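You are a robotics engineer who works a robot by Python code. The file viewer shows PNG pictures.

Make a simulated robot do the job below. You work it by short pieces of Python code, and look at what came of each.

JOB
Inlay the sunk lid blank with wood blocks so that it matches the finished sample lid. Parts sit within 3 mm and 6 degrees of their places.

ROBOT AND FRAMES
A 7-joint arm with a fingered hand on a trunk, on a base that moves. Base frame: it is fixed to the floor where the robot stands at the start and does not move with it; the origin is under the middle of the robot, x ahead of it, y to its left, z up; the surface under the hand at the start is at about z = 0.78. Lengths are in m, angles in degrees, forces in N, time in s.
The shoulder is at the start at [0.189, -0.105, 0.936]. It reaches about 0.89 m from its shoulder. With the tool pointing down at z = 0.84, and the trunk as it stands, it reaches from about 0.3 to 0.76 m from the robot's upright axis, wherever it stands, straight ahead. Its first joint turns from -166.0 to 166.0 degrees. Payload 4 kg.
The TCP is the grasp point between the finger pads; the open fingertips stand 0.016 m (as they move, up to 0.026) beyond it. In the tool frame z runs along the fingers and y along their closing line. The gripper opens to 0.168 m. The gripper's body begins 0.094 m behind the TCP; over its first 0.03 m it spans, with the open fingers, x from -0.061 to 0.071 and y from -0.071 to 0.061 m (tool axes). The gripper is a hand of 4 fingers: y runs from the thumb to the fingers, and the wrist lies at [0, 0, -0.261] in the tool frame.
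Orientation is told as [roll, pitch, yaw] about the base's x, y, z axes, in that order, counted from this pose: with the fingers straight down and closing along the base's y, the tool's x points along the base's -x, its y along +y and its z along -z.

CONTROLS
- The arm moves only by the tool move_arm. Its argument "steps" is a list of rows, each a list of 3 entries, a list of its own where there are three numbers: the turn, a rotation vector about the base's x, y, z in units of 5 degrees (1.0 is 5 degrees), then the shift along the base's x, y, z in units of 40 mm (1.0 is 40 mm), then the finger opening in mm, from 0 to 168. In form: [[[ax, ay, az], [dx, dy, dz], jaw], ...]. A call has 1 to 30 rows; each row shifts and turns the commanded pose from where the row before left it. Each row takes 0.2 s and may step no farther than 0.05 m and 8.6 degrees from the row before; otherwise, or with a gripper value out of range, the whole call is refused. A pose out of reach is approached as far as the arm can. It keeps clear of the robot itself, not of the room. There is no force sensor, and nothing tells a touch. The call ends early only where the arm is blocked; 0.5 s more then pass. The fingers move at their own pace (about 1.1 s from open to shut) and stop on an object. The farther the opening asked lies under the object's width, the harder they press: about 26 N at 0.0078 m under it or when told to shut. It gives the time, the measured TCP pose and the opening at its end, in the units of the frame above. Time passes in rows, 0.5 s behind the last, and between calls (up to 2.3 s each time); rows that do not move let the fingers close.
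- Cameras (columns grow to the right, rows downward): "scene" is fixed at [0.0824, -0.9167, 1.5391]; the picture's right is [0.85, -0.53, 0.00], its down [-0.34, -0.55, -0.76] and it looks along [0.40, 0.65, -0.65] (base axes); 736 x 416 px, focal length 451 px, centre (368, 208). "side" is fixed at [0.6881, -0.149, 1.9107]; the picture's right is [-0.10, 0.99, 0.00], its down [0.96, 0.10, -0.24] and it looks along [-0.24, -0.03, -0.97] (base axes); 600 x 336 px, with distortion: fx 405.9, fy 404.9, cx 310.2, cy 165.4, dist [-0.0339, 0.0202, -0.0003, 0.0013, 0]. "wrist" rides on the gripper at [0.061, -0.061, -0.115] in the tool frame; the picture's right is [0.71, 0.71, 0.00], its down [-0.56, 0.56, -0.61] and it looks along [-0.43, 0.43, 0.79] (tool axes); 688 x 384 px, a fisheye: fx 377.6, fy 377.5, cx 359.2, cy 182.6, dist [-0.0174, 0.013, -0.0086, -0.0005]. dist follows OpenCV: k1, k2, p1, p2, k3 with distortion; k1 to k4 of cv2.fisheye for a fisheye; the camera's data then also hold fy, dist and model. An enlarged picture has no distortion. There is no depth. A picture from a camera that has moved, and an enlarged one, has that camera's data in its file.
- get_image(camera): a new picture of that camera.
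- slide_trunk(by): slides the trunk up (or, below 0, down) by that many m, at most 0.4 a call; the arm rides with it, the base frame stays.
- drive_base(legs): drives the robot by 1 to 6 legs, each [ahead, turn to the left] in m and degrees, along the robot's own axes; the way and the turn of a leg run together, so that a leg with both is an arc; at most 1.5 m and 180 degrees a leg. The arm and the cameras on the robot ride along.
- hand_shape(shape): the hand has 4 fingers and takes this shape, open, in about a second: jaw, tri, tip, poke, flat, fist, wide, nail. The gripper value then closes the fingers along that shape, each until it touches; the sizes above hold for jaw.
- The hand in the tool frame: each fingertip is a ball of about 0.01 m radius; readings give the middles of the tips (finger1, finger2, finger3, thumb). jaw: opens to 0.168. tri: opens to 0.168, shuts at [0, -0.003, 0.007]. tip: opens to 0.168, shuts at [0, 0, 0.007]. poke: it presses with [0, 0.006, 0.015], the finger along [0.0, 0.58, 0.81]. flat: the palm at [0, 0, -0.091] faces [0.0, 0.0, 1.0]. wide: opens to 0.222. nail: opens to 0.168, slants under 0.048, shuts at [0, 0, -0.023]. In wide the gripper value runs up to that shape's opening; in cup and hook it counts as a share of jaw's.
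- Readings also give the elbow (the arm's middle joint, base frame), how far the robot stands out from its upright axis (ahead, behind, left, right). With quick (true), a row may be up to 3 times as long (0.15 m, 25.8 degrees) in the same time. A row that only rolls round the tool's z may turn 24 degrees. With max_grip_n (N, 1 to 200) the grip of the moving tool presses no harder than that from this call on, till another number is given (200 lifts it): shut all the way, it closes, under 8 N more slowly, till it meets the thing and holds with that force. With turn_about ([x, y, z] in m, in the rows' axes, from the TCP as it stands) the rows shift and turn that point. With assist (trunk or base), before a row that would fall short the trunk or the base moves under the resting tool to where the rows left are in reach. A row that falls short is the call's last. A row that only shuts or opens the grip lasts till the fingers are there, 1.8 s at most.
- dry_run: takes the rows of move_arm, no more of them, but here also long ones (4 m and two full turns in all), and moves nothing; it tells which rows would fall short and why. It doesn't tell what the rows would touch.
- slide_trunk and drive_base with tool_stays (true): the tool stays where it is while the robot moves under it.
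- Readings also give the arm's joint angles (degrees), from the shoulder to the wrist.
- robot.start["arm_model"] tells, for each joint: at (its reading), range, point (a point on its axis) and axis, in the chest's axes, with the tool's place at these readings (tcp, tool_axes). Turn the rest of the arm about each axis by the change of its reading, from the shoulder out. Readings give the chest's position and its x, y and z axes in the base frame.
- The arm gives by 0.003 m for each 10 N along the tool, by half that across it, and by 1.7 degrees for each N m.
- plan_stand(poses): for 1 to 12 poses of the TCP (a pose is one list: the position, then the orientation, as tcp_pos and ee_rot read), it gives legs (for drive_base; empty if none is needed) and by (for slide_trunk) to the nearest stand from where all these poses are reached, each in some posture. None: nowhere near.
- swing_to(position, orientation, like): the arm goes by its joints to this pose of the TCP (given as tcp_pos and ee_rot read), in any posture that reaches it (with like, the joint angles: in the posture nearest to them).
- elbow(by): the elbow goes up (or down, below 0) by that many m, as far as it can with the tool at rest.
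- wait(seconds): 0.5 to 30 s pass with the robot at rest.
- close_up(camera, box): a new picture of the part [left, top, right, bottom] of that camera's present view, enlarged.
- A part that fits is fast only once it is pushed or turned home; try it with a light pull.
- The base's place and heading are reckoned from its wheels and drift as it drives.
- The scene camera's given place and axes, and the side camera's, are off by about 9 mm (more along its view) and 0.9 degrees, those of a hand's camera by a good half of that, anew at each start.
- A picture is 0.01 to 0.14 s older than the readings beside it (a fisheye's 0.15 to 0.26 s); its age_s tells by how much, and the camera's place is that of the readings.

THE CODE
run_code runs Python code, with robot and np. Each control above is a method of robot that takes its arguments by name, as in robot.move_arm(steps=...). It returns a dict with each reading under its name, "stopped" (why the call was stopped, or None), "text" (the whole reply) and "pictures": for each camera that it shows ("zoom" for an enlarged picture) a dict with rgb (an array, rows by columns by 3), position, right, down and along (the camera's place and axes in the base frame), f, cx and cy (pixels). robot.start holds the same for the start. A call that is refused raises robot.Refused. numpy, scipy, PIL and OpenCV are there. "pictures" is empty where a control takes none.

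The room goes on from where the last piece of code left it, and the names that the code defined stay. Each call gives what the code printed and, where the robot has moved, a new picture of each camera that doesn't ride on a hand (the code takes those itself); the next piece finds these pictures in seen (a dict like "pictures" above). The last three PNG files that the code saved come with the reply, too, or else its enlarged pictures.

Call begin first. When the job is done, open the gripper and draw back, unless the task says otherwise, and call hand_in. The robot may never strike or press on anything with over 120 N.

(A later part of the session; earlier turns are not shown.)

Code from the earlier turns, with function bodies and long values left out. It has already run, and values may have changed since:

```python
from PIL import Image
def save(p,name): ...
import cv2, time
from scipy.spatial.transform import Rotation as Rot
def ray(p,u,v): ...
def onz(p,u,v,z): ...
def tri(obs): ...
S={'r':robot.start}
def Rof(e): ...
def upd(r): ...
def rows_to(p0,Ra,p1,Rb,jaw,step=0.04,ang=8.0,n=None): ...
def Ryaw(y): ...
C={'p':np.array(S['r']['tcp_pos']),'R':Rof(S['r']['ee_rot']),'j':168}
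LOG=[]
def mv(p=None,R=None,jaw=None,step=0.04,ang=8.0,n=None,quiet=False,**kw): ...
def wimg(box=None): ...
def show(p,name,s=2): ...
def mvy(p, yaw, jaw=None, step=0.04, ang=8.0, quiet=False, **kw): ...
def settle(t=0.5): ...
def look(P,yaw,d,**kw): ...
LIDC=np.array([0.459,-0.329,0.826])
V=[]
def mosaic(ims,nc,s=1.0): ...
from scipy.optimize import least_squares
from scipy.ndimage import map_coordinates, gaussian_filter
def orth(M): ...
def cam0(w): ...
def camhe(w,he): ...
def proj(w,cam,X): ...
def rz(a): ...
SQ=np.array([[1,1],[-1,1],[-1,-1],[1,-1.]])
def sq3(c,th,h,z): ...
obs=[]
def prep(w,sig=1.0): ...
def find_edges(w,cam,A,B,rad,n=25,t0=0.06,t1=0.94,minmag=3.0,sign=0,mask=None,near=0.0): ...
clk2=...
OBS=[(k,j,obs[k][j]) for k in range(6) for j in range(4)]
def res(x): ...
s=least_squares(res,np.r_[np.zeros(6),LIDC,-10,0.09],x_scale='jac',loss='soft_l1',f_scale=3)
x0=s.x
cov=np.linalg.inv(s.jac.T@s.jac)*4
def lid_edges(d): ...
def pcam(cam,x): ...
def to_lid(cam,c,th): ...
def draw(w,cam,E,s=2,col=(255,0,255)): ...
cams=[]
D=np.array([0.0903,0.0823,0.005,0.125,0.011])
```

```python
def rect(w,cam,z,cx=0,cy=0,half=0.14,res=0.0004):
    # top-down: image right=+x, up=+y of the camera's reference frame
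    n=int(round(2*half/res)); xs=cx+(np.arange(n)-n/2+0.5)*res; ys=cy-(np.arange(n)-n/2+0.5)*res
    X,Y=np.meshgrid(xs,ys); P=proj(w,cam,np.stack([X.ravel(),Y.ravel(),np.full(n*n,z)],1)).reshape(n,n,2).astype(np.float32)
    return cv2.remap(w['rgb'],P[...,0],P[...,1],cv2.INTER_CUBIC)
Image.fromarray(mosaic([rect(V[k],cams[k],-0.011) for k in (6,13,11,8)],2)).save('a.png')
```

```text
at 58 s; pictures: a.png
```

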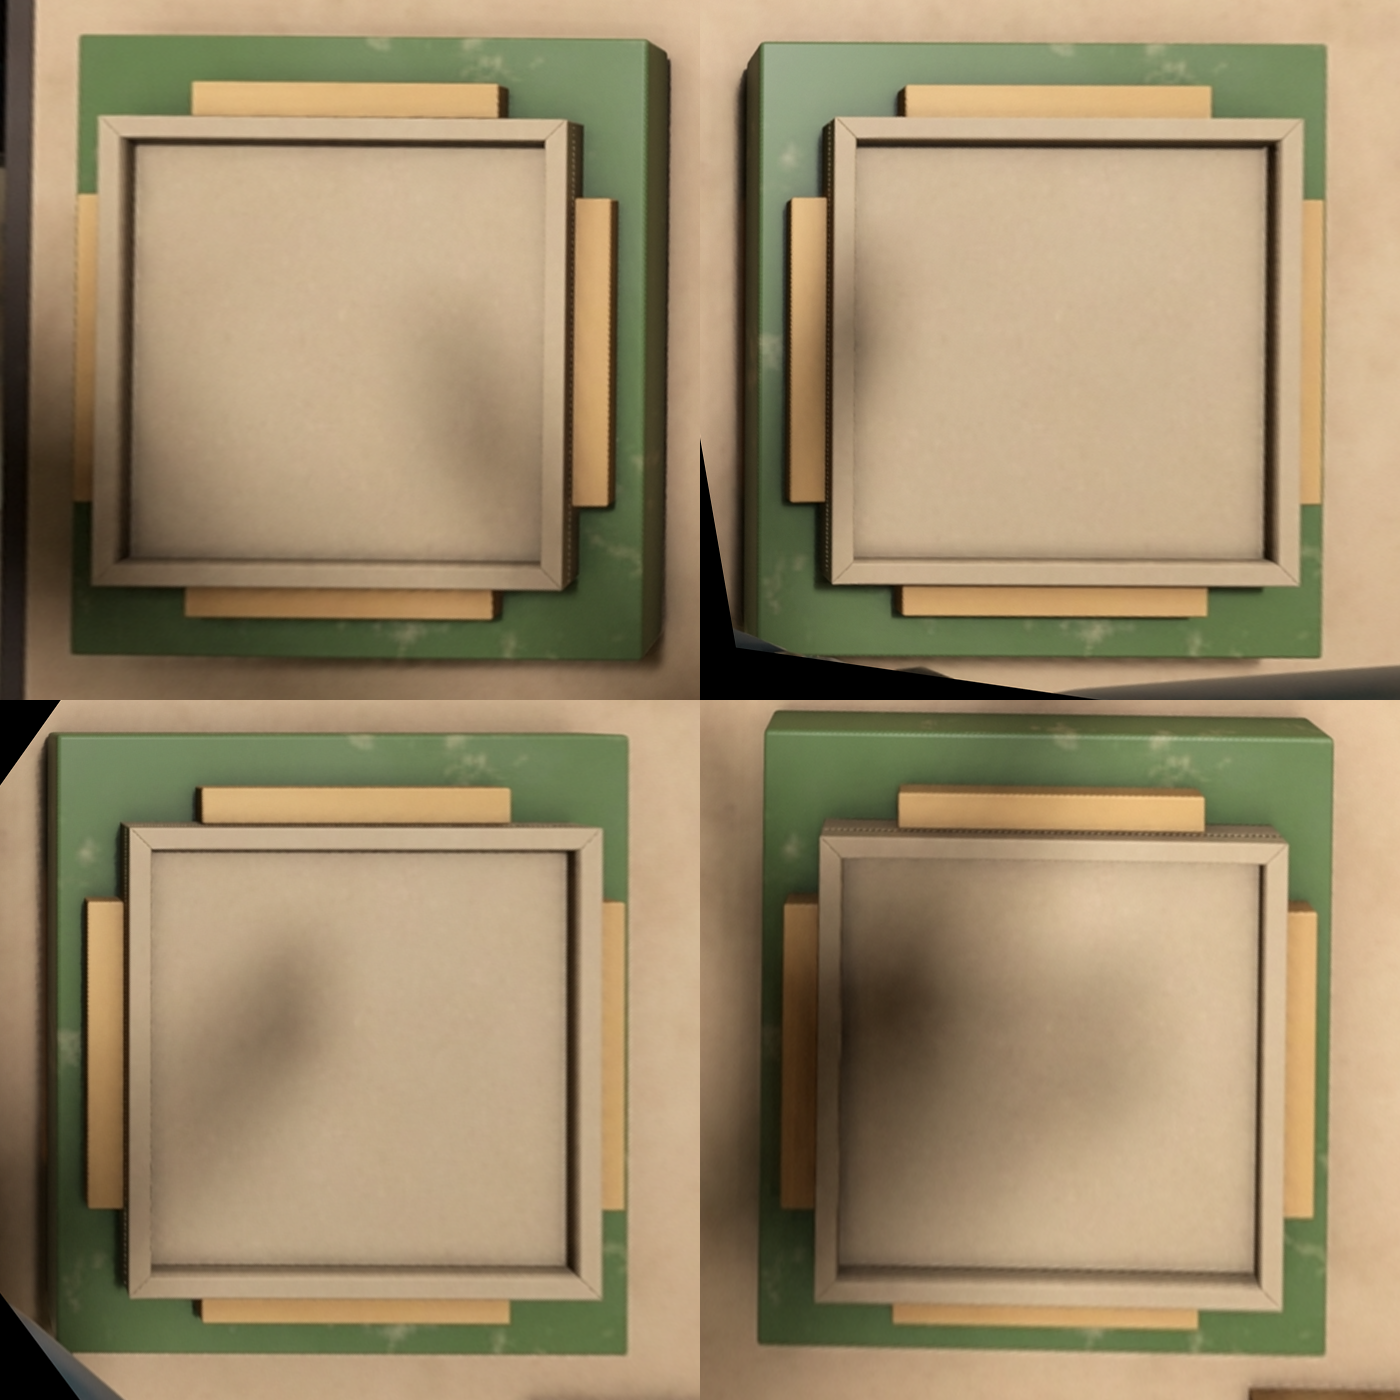

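```python
def lid_edges(d):
    ho,hi,dep,hgx,hgy,zg,co,cl,zc,gx,gy=d
    E=[]
    for name,h,z in (('out',ho,0),('in',hi,0),('floor',hi,-dep)):
        X=np.c_[SQ*h,np.full(4,z)]
        for j in range(4): E.append((name,X[j],X[(j+1)%4]))
    X=np.c_[SQ*[hgx,hgy]+[gx,gy],np.full(4,-zg)]
    for j in range(4): E.append(('board',X[j],X[(j+1)%4]))
    for j in range(4):
        R=rz(90*j)
        E.append(('cleat',R@np.array([cl,co,-zc]),R@np.array([-cl,co,-zc])))
    for j in range(4):
        R=rz(90*j)
        E.append(('cend',R@np.array([cl,co-0.009,-zc]),R@np.array([cl,co,-zc])))
        E.append(('cend',R@np.array([-cl,co,-zc]),R@np.array([-cl,co-0.009,-zc])))
    return E
def outn(A,B):
    d=(B-A)/np.linalg.norm(B-A); return np.array([d[1],-d[0],0])
def usable(name,A,B,cam):
    n=outn(A,B); v=cam[0]-(A+B)/2; side=v@n/v[2]
    if name=='floor': return side<-0.45
    if name=='in': return side<-0.35
    if name in('cleat',): return side<-0.05 and side>-1.0
    if name in('board',): return side<-0.05 and side>-1.2
    if name=='out': return side<-0.05 or side>0.3
    if name=='cend': return side<-0.05
    return True
def collect(w,cam,E,rad,**kw):
    out=[]
    for i,(name,A,B) in enumerate(E):
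        if not usable(name,A,B,cam): continue
        e=find_edges(w,cam,A,B,min(rad,2.5) if name in('in','floor') else rad,n=5 if name=='cend' else 24,near=1.0,**kw)
        if e is not None and len(e[0])>=3: out.append((i,)+e)
    return out
def eres(w,cam,E,col):
    r=[]
    for i,t,uv,nr,m in col:
        P=proj(w,cam,np.array([E[i][-2],E[i][-1]])); d=P[1]-P[0]; d/=np.linalg.norm(d)
        r.append((uv-P[0])@np.array([-d[1],d[0]]))
    return np.concatenate(r) if r else np.zeros(0)
D=np.array([0.0903,0.0820,0.006,0.1125,0.1225,0.0135,0.105,0.0605,0.007,0,0])
from scipy.sparse import lil_matrix
def joint(V,cams,D,rad):
    E=lid_edges(D); cols=[collect(w,c,E,rad) for w,c in zip(V,cams)]
    def f(x):
        d=D.copy(); d[1:]+=x[:10]; E=lid_edges(d)
        return np.concatenate([eres(w,pcam(c,x[10+6*k:16+6*k]),E,cols[k]) for k,(w,c) in enumerate(zip(V,cams))]+[x[10:]/0.01])
    ns=[sum(len(e[1]) for e in c) for c in cols]; N=10+6*len(V); sp=lil_matrix((sum(ns)+N-10,N),dtype=int); o=0
    for k,n in enumerate(ns): sp[o:o+n,:10]=1; sp[o:o+n,10+6*k:16+6*k]=1; o+=n
    for i in range(N-10): sp[o+i,10+i]=1
    x=np.zeros(N)
    for it in range(8):
        r=f(x); J=np.zeros((len(r),N)); sa=sp.toarray()
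        for j in range(10):
            xx=x.copy();xx[j]+=1e-6;J[:,j]=(f(xx)-r)/1e-6
        for j in range(6):
            xx=x.copy();xx[10+j::6]+=1e-6;dr=(f(xx)-r)/1e-6
            for k in range(len(V)): J[:,10+6*k+j]=dr*sa[:,10+6*k+j]
        wt=1/(1+(r/(rad/5))**2); wt[o:]=1
        x-=np.linalg.solve(J.T@(J*wt[:,None]),J.T@(wt*r))
    d=D.copy(); d[1:]+=x[:10]
    print(rad,(d*1000).round(2),np.median(np.abs(r[:o])).round(3),np.mean(np.abs(r[:o])>1).round(3))
    return [pcam(c,x[10+6*k:16+6*k]) for k,c in enumerate(cams)],d
for rad in (7,5,4,3,2.5,2.5):
    cams,D=joint(V,cams,D,rad)
Image.fromarray(mosaic([draw(V[k],cams[k],lid_edges(D),1.2) for k in (1,4,6,2)],2)).save('a.png')
```

```text
7 [ 90.3   81.15   5.15 114.83 124.89  15.23 104.72  60.07   6.01  -0.03   0.01] 0.225 0.087
5 [ 90.3   81.     4.87 114.89 124.93  15.23 104.6   59.99   5.8   -0.05   0.07] 0.198 0.085
4 [ 90.3   80.95   4.79 114.93 124.95  15.24 104.6   59.99   5.79  -0.06   0.06] 0.186 0.084
3 [ 90.3   80.93   4.76 114.97 124.99  15.28 104.62  60.01   5.83  -0.05   0.05] 0.172 0.082
2.5 [ 90.3   80.92   4.75 115.01 125.02  15.32 104.64  60.03   5.87  -0.05   0.04] 0.17 0.08
2.5 [ 90.3   80.92   4.75 115.02 125.02  15.33 104.65  60.04   5.9   -0.04   0.04] 0.171 0.077
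at 58 s; pictures: a.png
```

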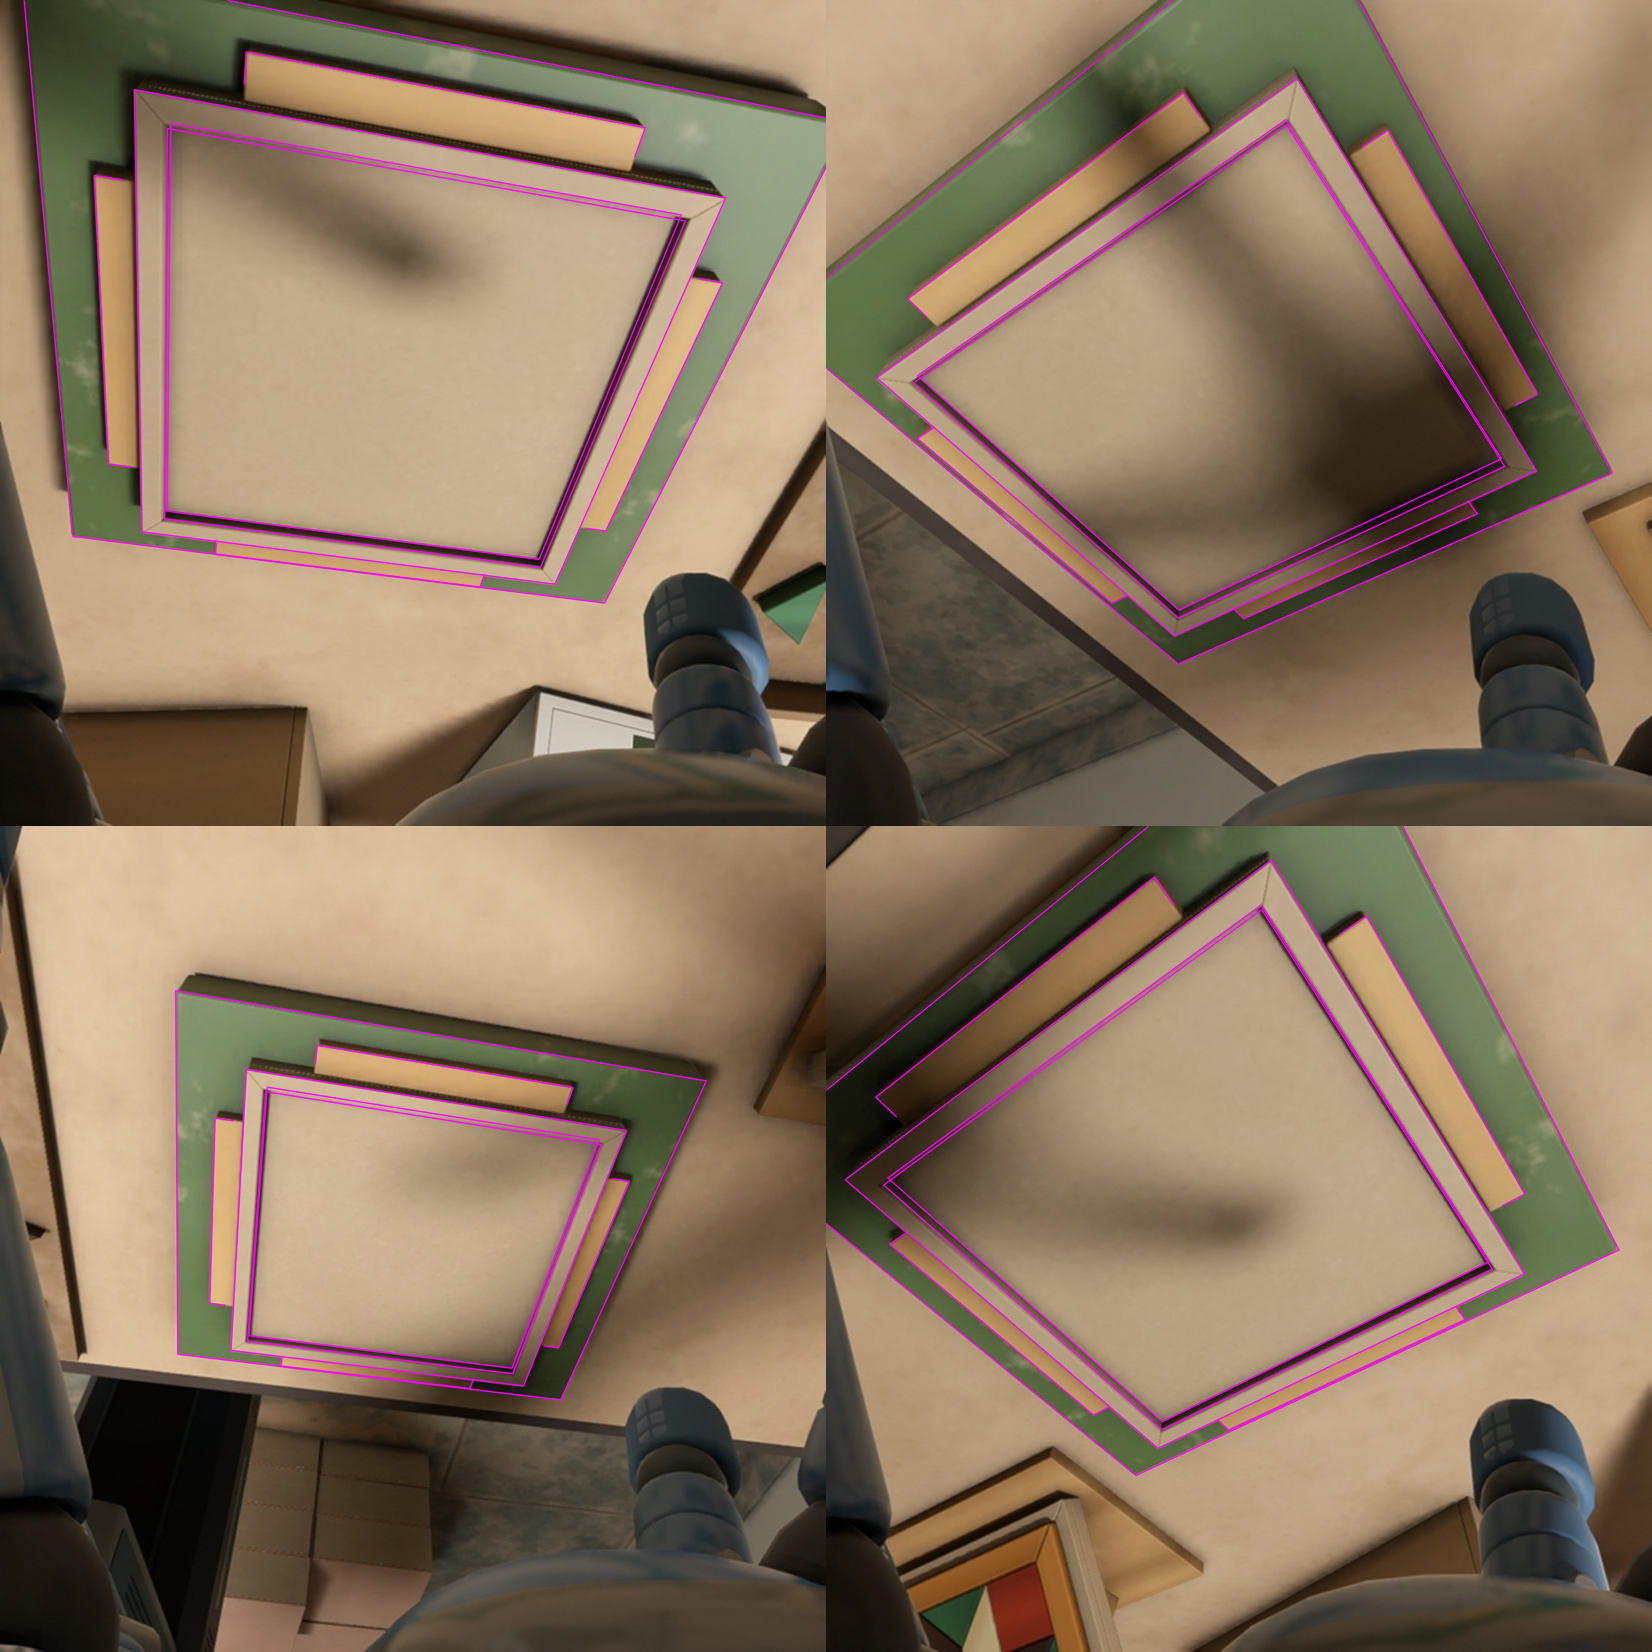

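```python
RC0=orth(np.stack([[0.7071,0.7071,0],[-0.5577,0.5577,-0.6149],[-0.4348,0.4348,0.7886]],1))
TC0=np.array([0.061,-0.061,-0.116])
def he_fit(V,cams,src,grp):
    ng=max(grp)+1
    def f(x):
        out=[]
        Rl=Rot.from_rotvec([x[10],x[11],0]).as_matrix()@rz(x[9])
        for w,c,g in zip(V,cams,grp):
            if src=='cmd':
                p=w['cp']+(x[12+6*g:15+6*g]); R=Rot.from_rotvec(x[15+6*g:18+6*g]).as_matrix()@w['cR']
            elif src=='tcp': p=w['tcp']; R=Rof(w['rot'])
            else:
                o,Rc=cam0(w); R=Rc@RC0.T; p=o-R@TC0
            Rm=Rl@c[1]@(RC0@Rot.from_rotvec(x[3:6]).as_matrix()).T; pm=Rl@c[0]+x[6:9]-Rm@(TC0+x[:3])
            out.append(np.r_[(pm-p)*1000,Rot.from_matrix(Rm@R.T).as_rotvec(degrees=True)*5])
        pri=np.r_[x[:3]/0.005,x[12:15]/1e-5,x[15:18]/1e-5,x[18:]/0.1]
        return np.r_[np.ravel(out),pri]
    s=least_squares(f,np.r_[np.zeros(6),x0[6:10],0,0,np.zeros(6*ng)],x_scale='jac')
    r=s.fun[:6*len(V)].reshape(-1,6)/[1,1,1,5,5,5]
    print(src,s.x.round(4)); print(r.std(0).round(2)); return s.x,r
grp=[0]*6+[1]*11
for src in ('tcp','cam','cmd'):
    xh,r=he_fit(V,cams,src,grp); print(r.round(2))
```

```text
tcp [-0.0047  0.0011 -0.0003  0.0006  0.0048 -0.0064  0.4515 -0.3345  0.8215 -9.5694  0.0003 -0.0007  0.      0.      0.      0.      0.      0.      0.      0.      0.      0.      0.      0.    ]
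[0.89 1.13 1.04 0.1  0.1  0.08]
[[-0.16  0.57 -0.1  -0.04 -0.1   0.04]
 [ 0.38 -0.15  0.04 -0.05 -0.08 -0.06]
 [ 0.44  0.83  0.38  0.09 -0.15  0.09]
 [ 0.72  0.51  0.55 -0.04 -0.04 -0.12]
 [ 0.4   0.1  -0.36  0.1   0.11 -0.06]
 [ 1.03  0.35 -0.54  0.13  0.09  0.05]
 [ 0.03  0.5   0.7   0.04  0.08  0.06]
 [ 0.89  0.47  0.52  0.03  0.13  0.  ]
 [-0.07  1.08 -0.62 -0.08 -0.14  0.16]
 [-2.57 -4.06 -3.17  0.1  -0.04  0.1 ]
 [ 0.76 -1.18  0.1   0.18  0.08  0.09]
 [-0.87  0.35  0.25  0.23 -0.08  0.05]
 [ 0.13  0.07  0.83  0.02 -0.03 -0.06]
 [-0.12  0.72  2.12 -0.05  0.02 -0.03]
 [ 0.17 -0.01 -1.03 -0.03 -0.11 -0.13]
 [ 0.36 -0.27  0.3  -0.16  0.15 -0.09]
 [-1.52  0.12  0.02 -0.04  0.   -0.07]]
cam [-0.0047  0.0011 -0.0004 -0.      0.0048 -0.0076  0.4517 -0.3339  0.8219 -9.5351  0.     -0.0004  0.      0.      0.      0.      0.      0.      0.      0.      0.      0.      0.      0.    ]
[0.86 1.08 1.1  0.07 0.07 0.06]
[[-0.55 -0.56  1.64 -0.07 -0.08 -0.06]
 [ 0.94  1.99 -0.65  0.   -0.04 -0.09]
 [ 0.43 -0.1  -0.2   0.04 -0.    0.06]
 [ 0.55  0.9   1.08 -0.08 -0.07 -0.01]
 [-0.14 -0.11  0.05  0.11 -0.01  0.07]
 [ 0.33  0.23 -0.79  0.06  0.07 -0.02]
 [ 1.28  1.25  0.58 -0.03  0.09 -0.02]
 [ 0.15  0.82  0.84  0.1   0.01 -0.03]
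 [ 1.08  0.43  0.24 -0.08 -0.08  0.1 ]
 [-2.28 -3.33 -3.45  0.01 -0.02 -0.06]
 [-0.19 -0.48  0.5   0.13  0.13  0.11]
 [ 0.57 -0.66  1.02  0.05 -0.16  0.  ]
 [-0.32 -0.28 -0.82  0.08 -0.01  0.06]
 [ 0.32 -0.48  0.38  0.04  0.09 -0.05]
 [-0.28  0.4  -0.56 -0.01 -0.05 -0.03]
 [-0.56 -0.08  0.24 -0.08 -0.02 -0.01]
 [-1.33  0.06 -0.1  -0.03 -0.09 -0.02]]
cmd [-0.0045  0.0018 -0.0006 -0.0001  0.0026 -0.0044  0.4513 -0.3334  0.8212 -9.7056  0.0014 -0.0009  0.      0.      0.      0.     -0.      0.     -0.0163 -0.0004 -0.0195  0.0012 -0.0024 -0.0011]
[1.34 1.64 1.25 0.12 0.14 0.1 ]
[[-3.   -0.39 -0.03  0.01 -0.07  0.07]
 [ 1.33 -0.83 -1.53 -0.11 -0.06  0.17]
 [ 0.6  -0.06 -0.1   0.3  -0.16 -0.18]
 [ 0.07  0.82  0.72  0.13 -0.01  0.11]
 [ 0.23  0.4   0.89  0.17  0.05 -0.04]
 [ 0.77  0.06  0.05  0.1  -0.03 -0.13]
 [ 1.01  0.07 -0.05 -0.07  0.09 -0.05]
 [ 2.04  2.11  0.29 -0.07  0.2   0.1 ]
 [ 0.54  0.66  0.67 -0.12  0.03  0.15]
 [-2.45 -5.41 -2.78  0.06  0.13  0.1 ]
 [ 0.34 -0.43 -1.04  0.12 -0.18 -0.11]
 [-1.36 -0.59 -0.42  0.17 -0.35 -0.16]
 [-0.11 -0.25 -0.8   0.06  0.2  -0.07]
 [ 0.99 -0.13  0.88  0.04  0.11  0.06]
 [-1.79  0.94 -1.21  0.06 -0.02 -0.04]
 [-0.21  0.13  1.78 -0.18 -0.08 -0.  ]
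 [ 0.99  2.91  2.69 -0.06 -0.13  0.02]]
at 58 s; pictures: none, as the robot has not moved
```

```python
idx=[k for k in range(len(V)) if k!=9]
xa,_=he_fit([V[k] for k in idx],[cams[k] for k in idx],'tcp',[0]*len(idx)); xb,_=he_fit([V[k] for k in idx],[cams[k] for k in idx],'cam',[0]*len(idx))
xh=(xa+xb)/2
TC=TC0+xh[:3]; RC=RC0@Rot.from_rotvec(xh[3:6]).as_matrix(); LC=xh[6:9].copy(); LTH=xh[9]
print(TC,LC,LTH)
def toolpose(w):
    o,Rc=cam0(w); R1=Rc@RC0.T; p1=o-R1@TC0; R2=Rof(w['rot'])
    return (p1+w['tcp'])/2,orth(R1+R2)
def camw(w):
    p,R=toolpose(w); return p+R@TC,R@RC
def mv(p=None,R=None,jaw=None,step=0.04,ang=8.0,n=None,quiet=False,tol=0.007,**kw):
    p=C['p'] if p is None else np.array(p,float)
    R=C['R'] if R is None else R
    jaw=C['j'] if jaw is None else jaw
    rows=rows_to(C['p'],C['R'],p,R,jaw,step,ang,n)
    if np.linalg.norm(p-C['p'])>0.02 or np.linalg.norm(R-C['R'])>0.3:
        d=robot.dry_run(steps=rows_to(C['p'],C['R'],p,R,jaw,n=min(len(rows),30)))
        if 'every row is in reach' not in d['text']: print(d['text']); raise RuntimeError('not in reach')
    for i in range(0,len(rows),30):
        r=upd(robot.move_arm(steps=rows[i:i+30],**kw))
        if r['stopped']:
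            print('STOPPED',r['text']); C['p']=np.array(r['tcp_pos']);C['R']=Rof(r['ee_rot']);C['j']=jaw
            raise RuntimeError('stopped')
    C['p']=p.copy();C['R']=R.copy();C['j']=jaw
    e=np.array(r['tcp_pos'])-p; er=Rot.from_matrix(Rof(r['ee_rot'])@R.T).as_rotvec(degrees=True)
    LOG.append((p.copy(),R.copy(),r))
    if not quiet: print('t',r['time_s'],'tcp',r['tcp_pos'],r['ee_rot'],'err',(e*1000).round(1),er.round(2),'w',r['gripper_width'],'q',r['joint angles'])
    if np.linalg.norm(e)>tol or np.linalg.norm(er)>2.5:
        print(r['text']); raise RuntimeError('off aim %s'%e)
    return r
r=upd(robot.swing_to(position=[0.42,-0.25,1.0],orientation=[0,0,0],like=[70,-50,5,100,0,75,-105])); print(r['text'])
C['p']=np.array([0.42,-0.25,1.0]);C['R']=Ryaw(0);C['yaw']=0
T=[]
for P,yaw,d in [((0.46,-0.04,0.795),0,0.2),((0.60,-0.05,0.795),-45,0.18),((0.63,0.15,0.795),-45,0.18),((0.48,0.16,0.795),-45,0.17)]:
    look(P,yaw,d); T.append(wimg([200,10,530,320]))
Image.fromarray(mosaic(T,2)).save('a.png')
```

```text
tcp [-0.0039  0.0014 -0.0003  0.0005  0.0023 -0.0034  0.4512 -0.3346  0.8213 -9.7828  0.0001 -0.0005  0.      0.      0.      0.      0.      0.    ]
[0.55 0.54 0.7  0.1  0.1  0.08]
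cam [-0.004   0.0014 -0.0004 -0.0001  0.0025 -0.0048  0.4514 -0.334   0.8217 -9.7441 -0.0002 -0.0002  0.      0.      0.      0.      0.      0.    ]
[0.64 0.7  0.69 0.07 0.08 0.06]
[ 0.05703944 -0.05959358 -0.11632061] [ 0.45133123 -0.33430591  0.82152882] -9.763429680893625
time_s: 59.8
tcp_pos: [0.4198, -0.2491, 1.0007]
ee_rot: [-0.1, 0.1, 0.0]
gripper_width: 0.1679
shape: tip
fingertips: [[0.1237, -0.0001, -0.0129], [0.0004, 0.0942, 0.0067], [-0.1244, 0.0003, -0.0133], [0.0006, -0.0946, 0.0073]]
joint angles: [72.3, -55.8, -0.3, 102.1, 0.3, 78.2, -106.6]
elbow: [0.1433, -0.1692, 1.2843]
trunk travel left (down, up): [-0.505, 0.085]
robot x, y, heading: [-0.0009, 0.0004, -0.1]
stands out: [0.557, 0.255, 0.267, 0.355]
chest position: [-0.0002, 0.0001, 1.0211]
chest axes: [[1.0, -0.0001, -0.0002], [0.0001, 1.0, -0.0002], [0.0002, 0.0002, 1.0]]
t 61.1 tcp [0.3734, -0.1274, 0.9516] [-0.4, -0.2, -0.3] err [ 0.3 -0.4 -1.1] [-0.4 -0.2 -0.3] w 0.1679 q [65.5, -72.0, -15.4, 127.0, 1.1, 68.3, -84.4]
t 63.3 tcp [0.4873, -0.0521, 0.9358] [-0.1, 0.3, -45.1] err [-2.  -2.  -1.1] [ 0.14  0.28 -0.1 ] w 0.1679 q [46.9, -59.3, 2.5, 112.0, -0.3, 65.7, -32.2]
t 65.5 tcp [0.5203, 0.1492, 0.9371] [-0.2, 0.1, -45.0] err [ 1.  -0.7  0.2] [-0.07  0.21  0.  ] w 0.1679 q [23.0, -57.6, 13.5, 97.9, -0.3, 68.8, -10.0]
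t 67.3 tcp [0.3742, 0.157, 0.9285] [0.2, 0.0, -45.0] err [-1.2 -3.  -0.5] [ 0.14 -0.14  0.  ] w 0.1679 q [22.6, -76.7, -7.6, 124.2, 0.1, 63.2, 9.0]
at 68 s; pictures: scene, side, a.png
```

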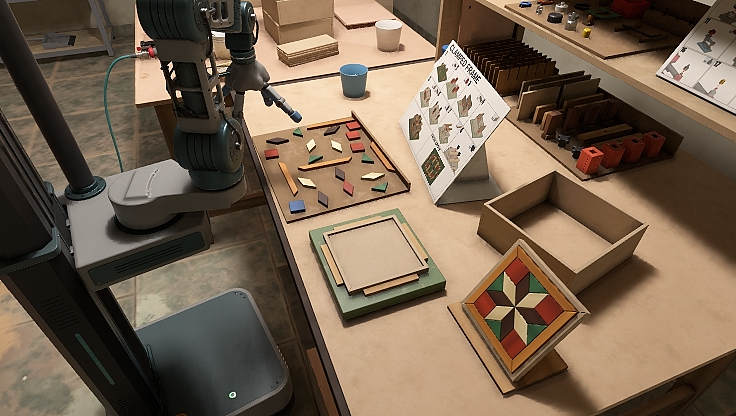

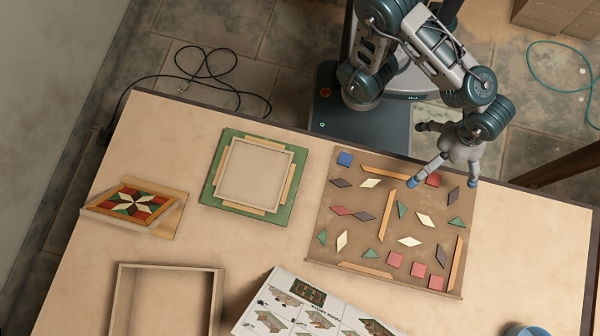

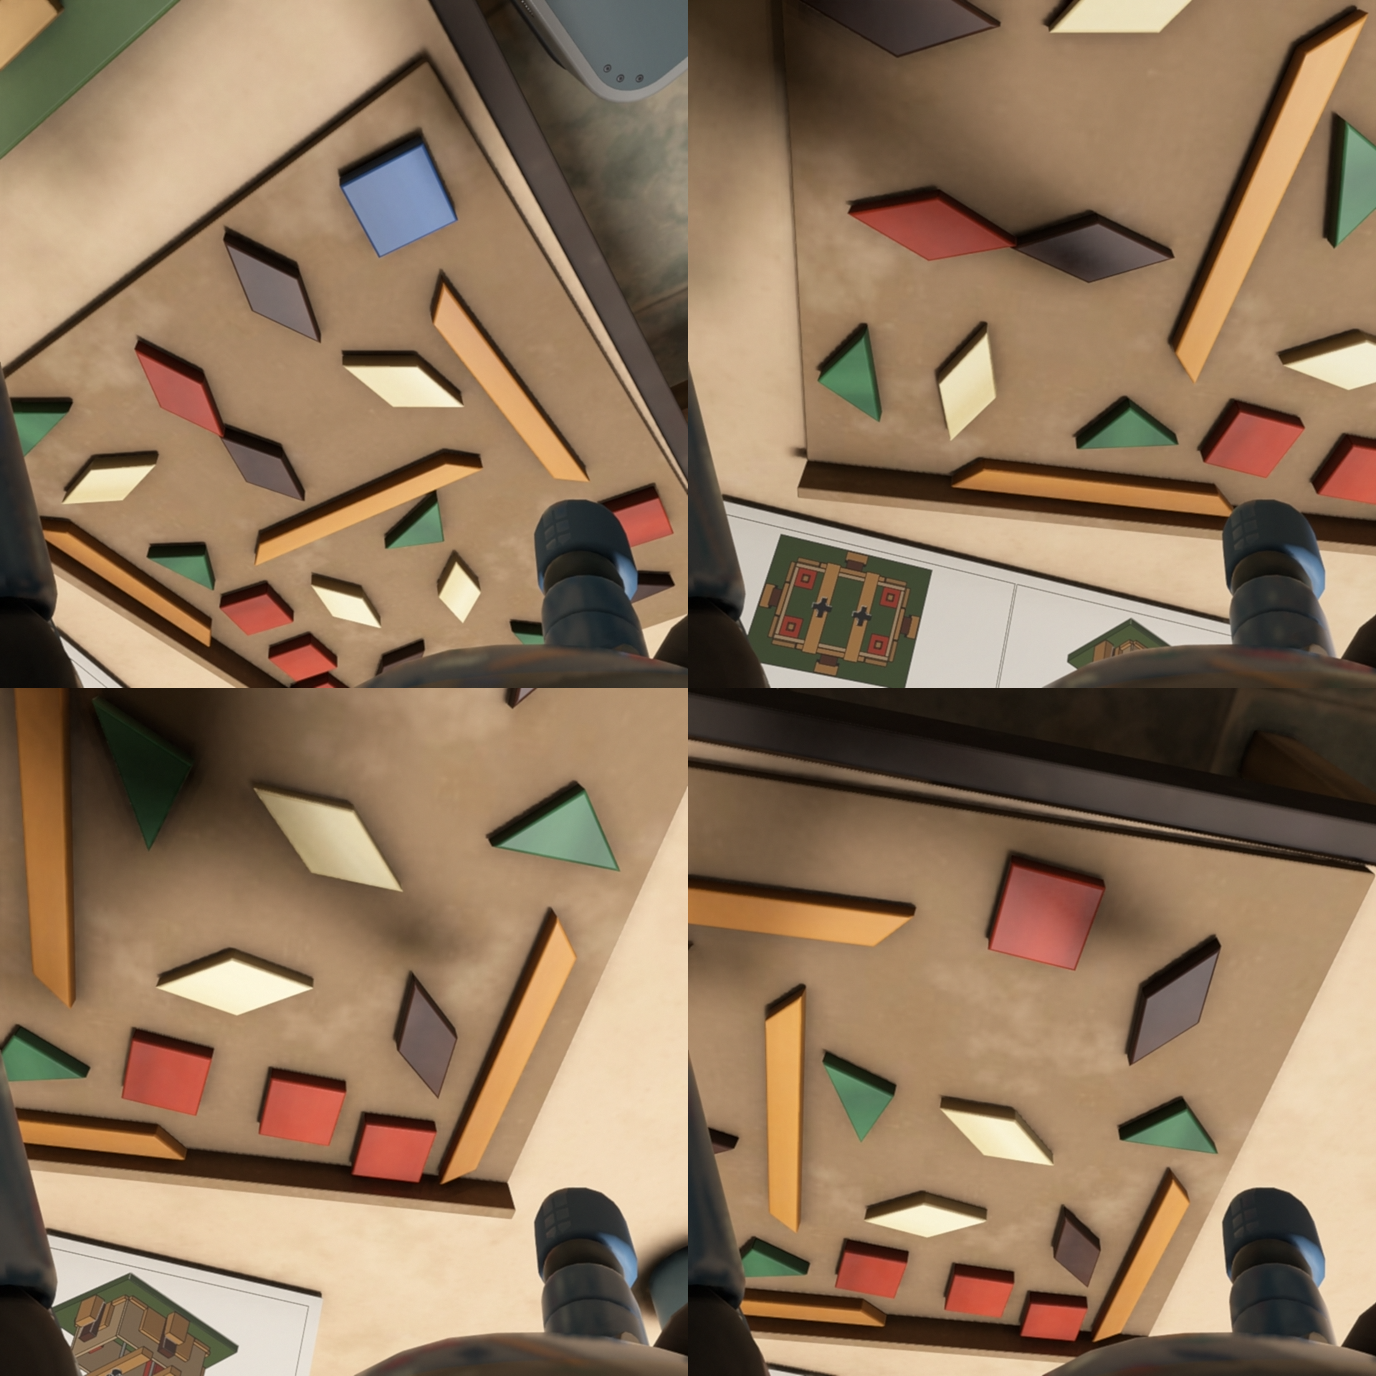

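```python
for P,yaw,d in [((0.50,0.16,0.795),-135,0.17),((0.64,0.15,0.795),-135,0.17),((0.62,-0.02,0.795),-135,0.17),((0.46,-0.02,0.795),-135,0.17)]:
    look(P,yaw,d); T.append(wimg([200,10,530,320]))
ims=[rect(w,camw(w),0.797,0.54,0.06,0.26,0.00065) for w in T]
Image.fromarray(mosaic(ims[:4],2)).save('a.png');Image.fromarray(mosaic(ims[4:],2)).save('b.png')
```

```text
t 70.6 tcp [0.4994, 0.2657, 0.9285] [0.1, 0.2, -135.2] err [-0.6  1.1 -0.5] [ 0.07 -0.21 -0.2 ] w 0.1679 q [6.3, -52.3, 17.6, 93.7, 0.3, 68.5, 91.0]
t 72.4 tcp [0.6378, 0.2549, 0.927] [-0.2, -0.2, -134.9] err [-2.2  0.3 -2. ] [-0.    0.28  0.1 ] w 0.1679 q [-1.6, -29.4, 39.5, 59.9, -1.0, 80.8, 77.0]
t 74.4 tcp [0.623, 0.084, 0.93] [-0.1, 0.0, -134.9] err [ 3.  -0.6  1. ] [0.07 0.07 0.1 ] w 0.1679 q [18.9, -37.5, 25.0, 82.6, -0.4, 72.4, 63.9]
t 76.2 tcp [0.4629, 0.0835, 0.9293] [0.1, -0.1, -134.9] err [ 2.9 -1.1  0.3] [-0.14 -0.    0.1 ] w 0.1679 q [26.7, -58.7, -2.0, 118.3, 0.2, 63.6, 76.7]
at 77 s; pictures: scene, side, a.png, b.png
```

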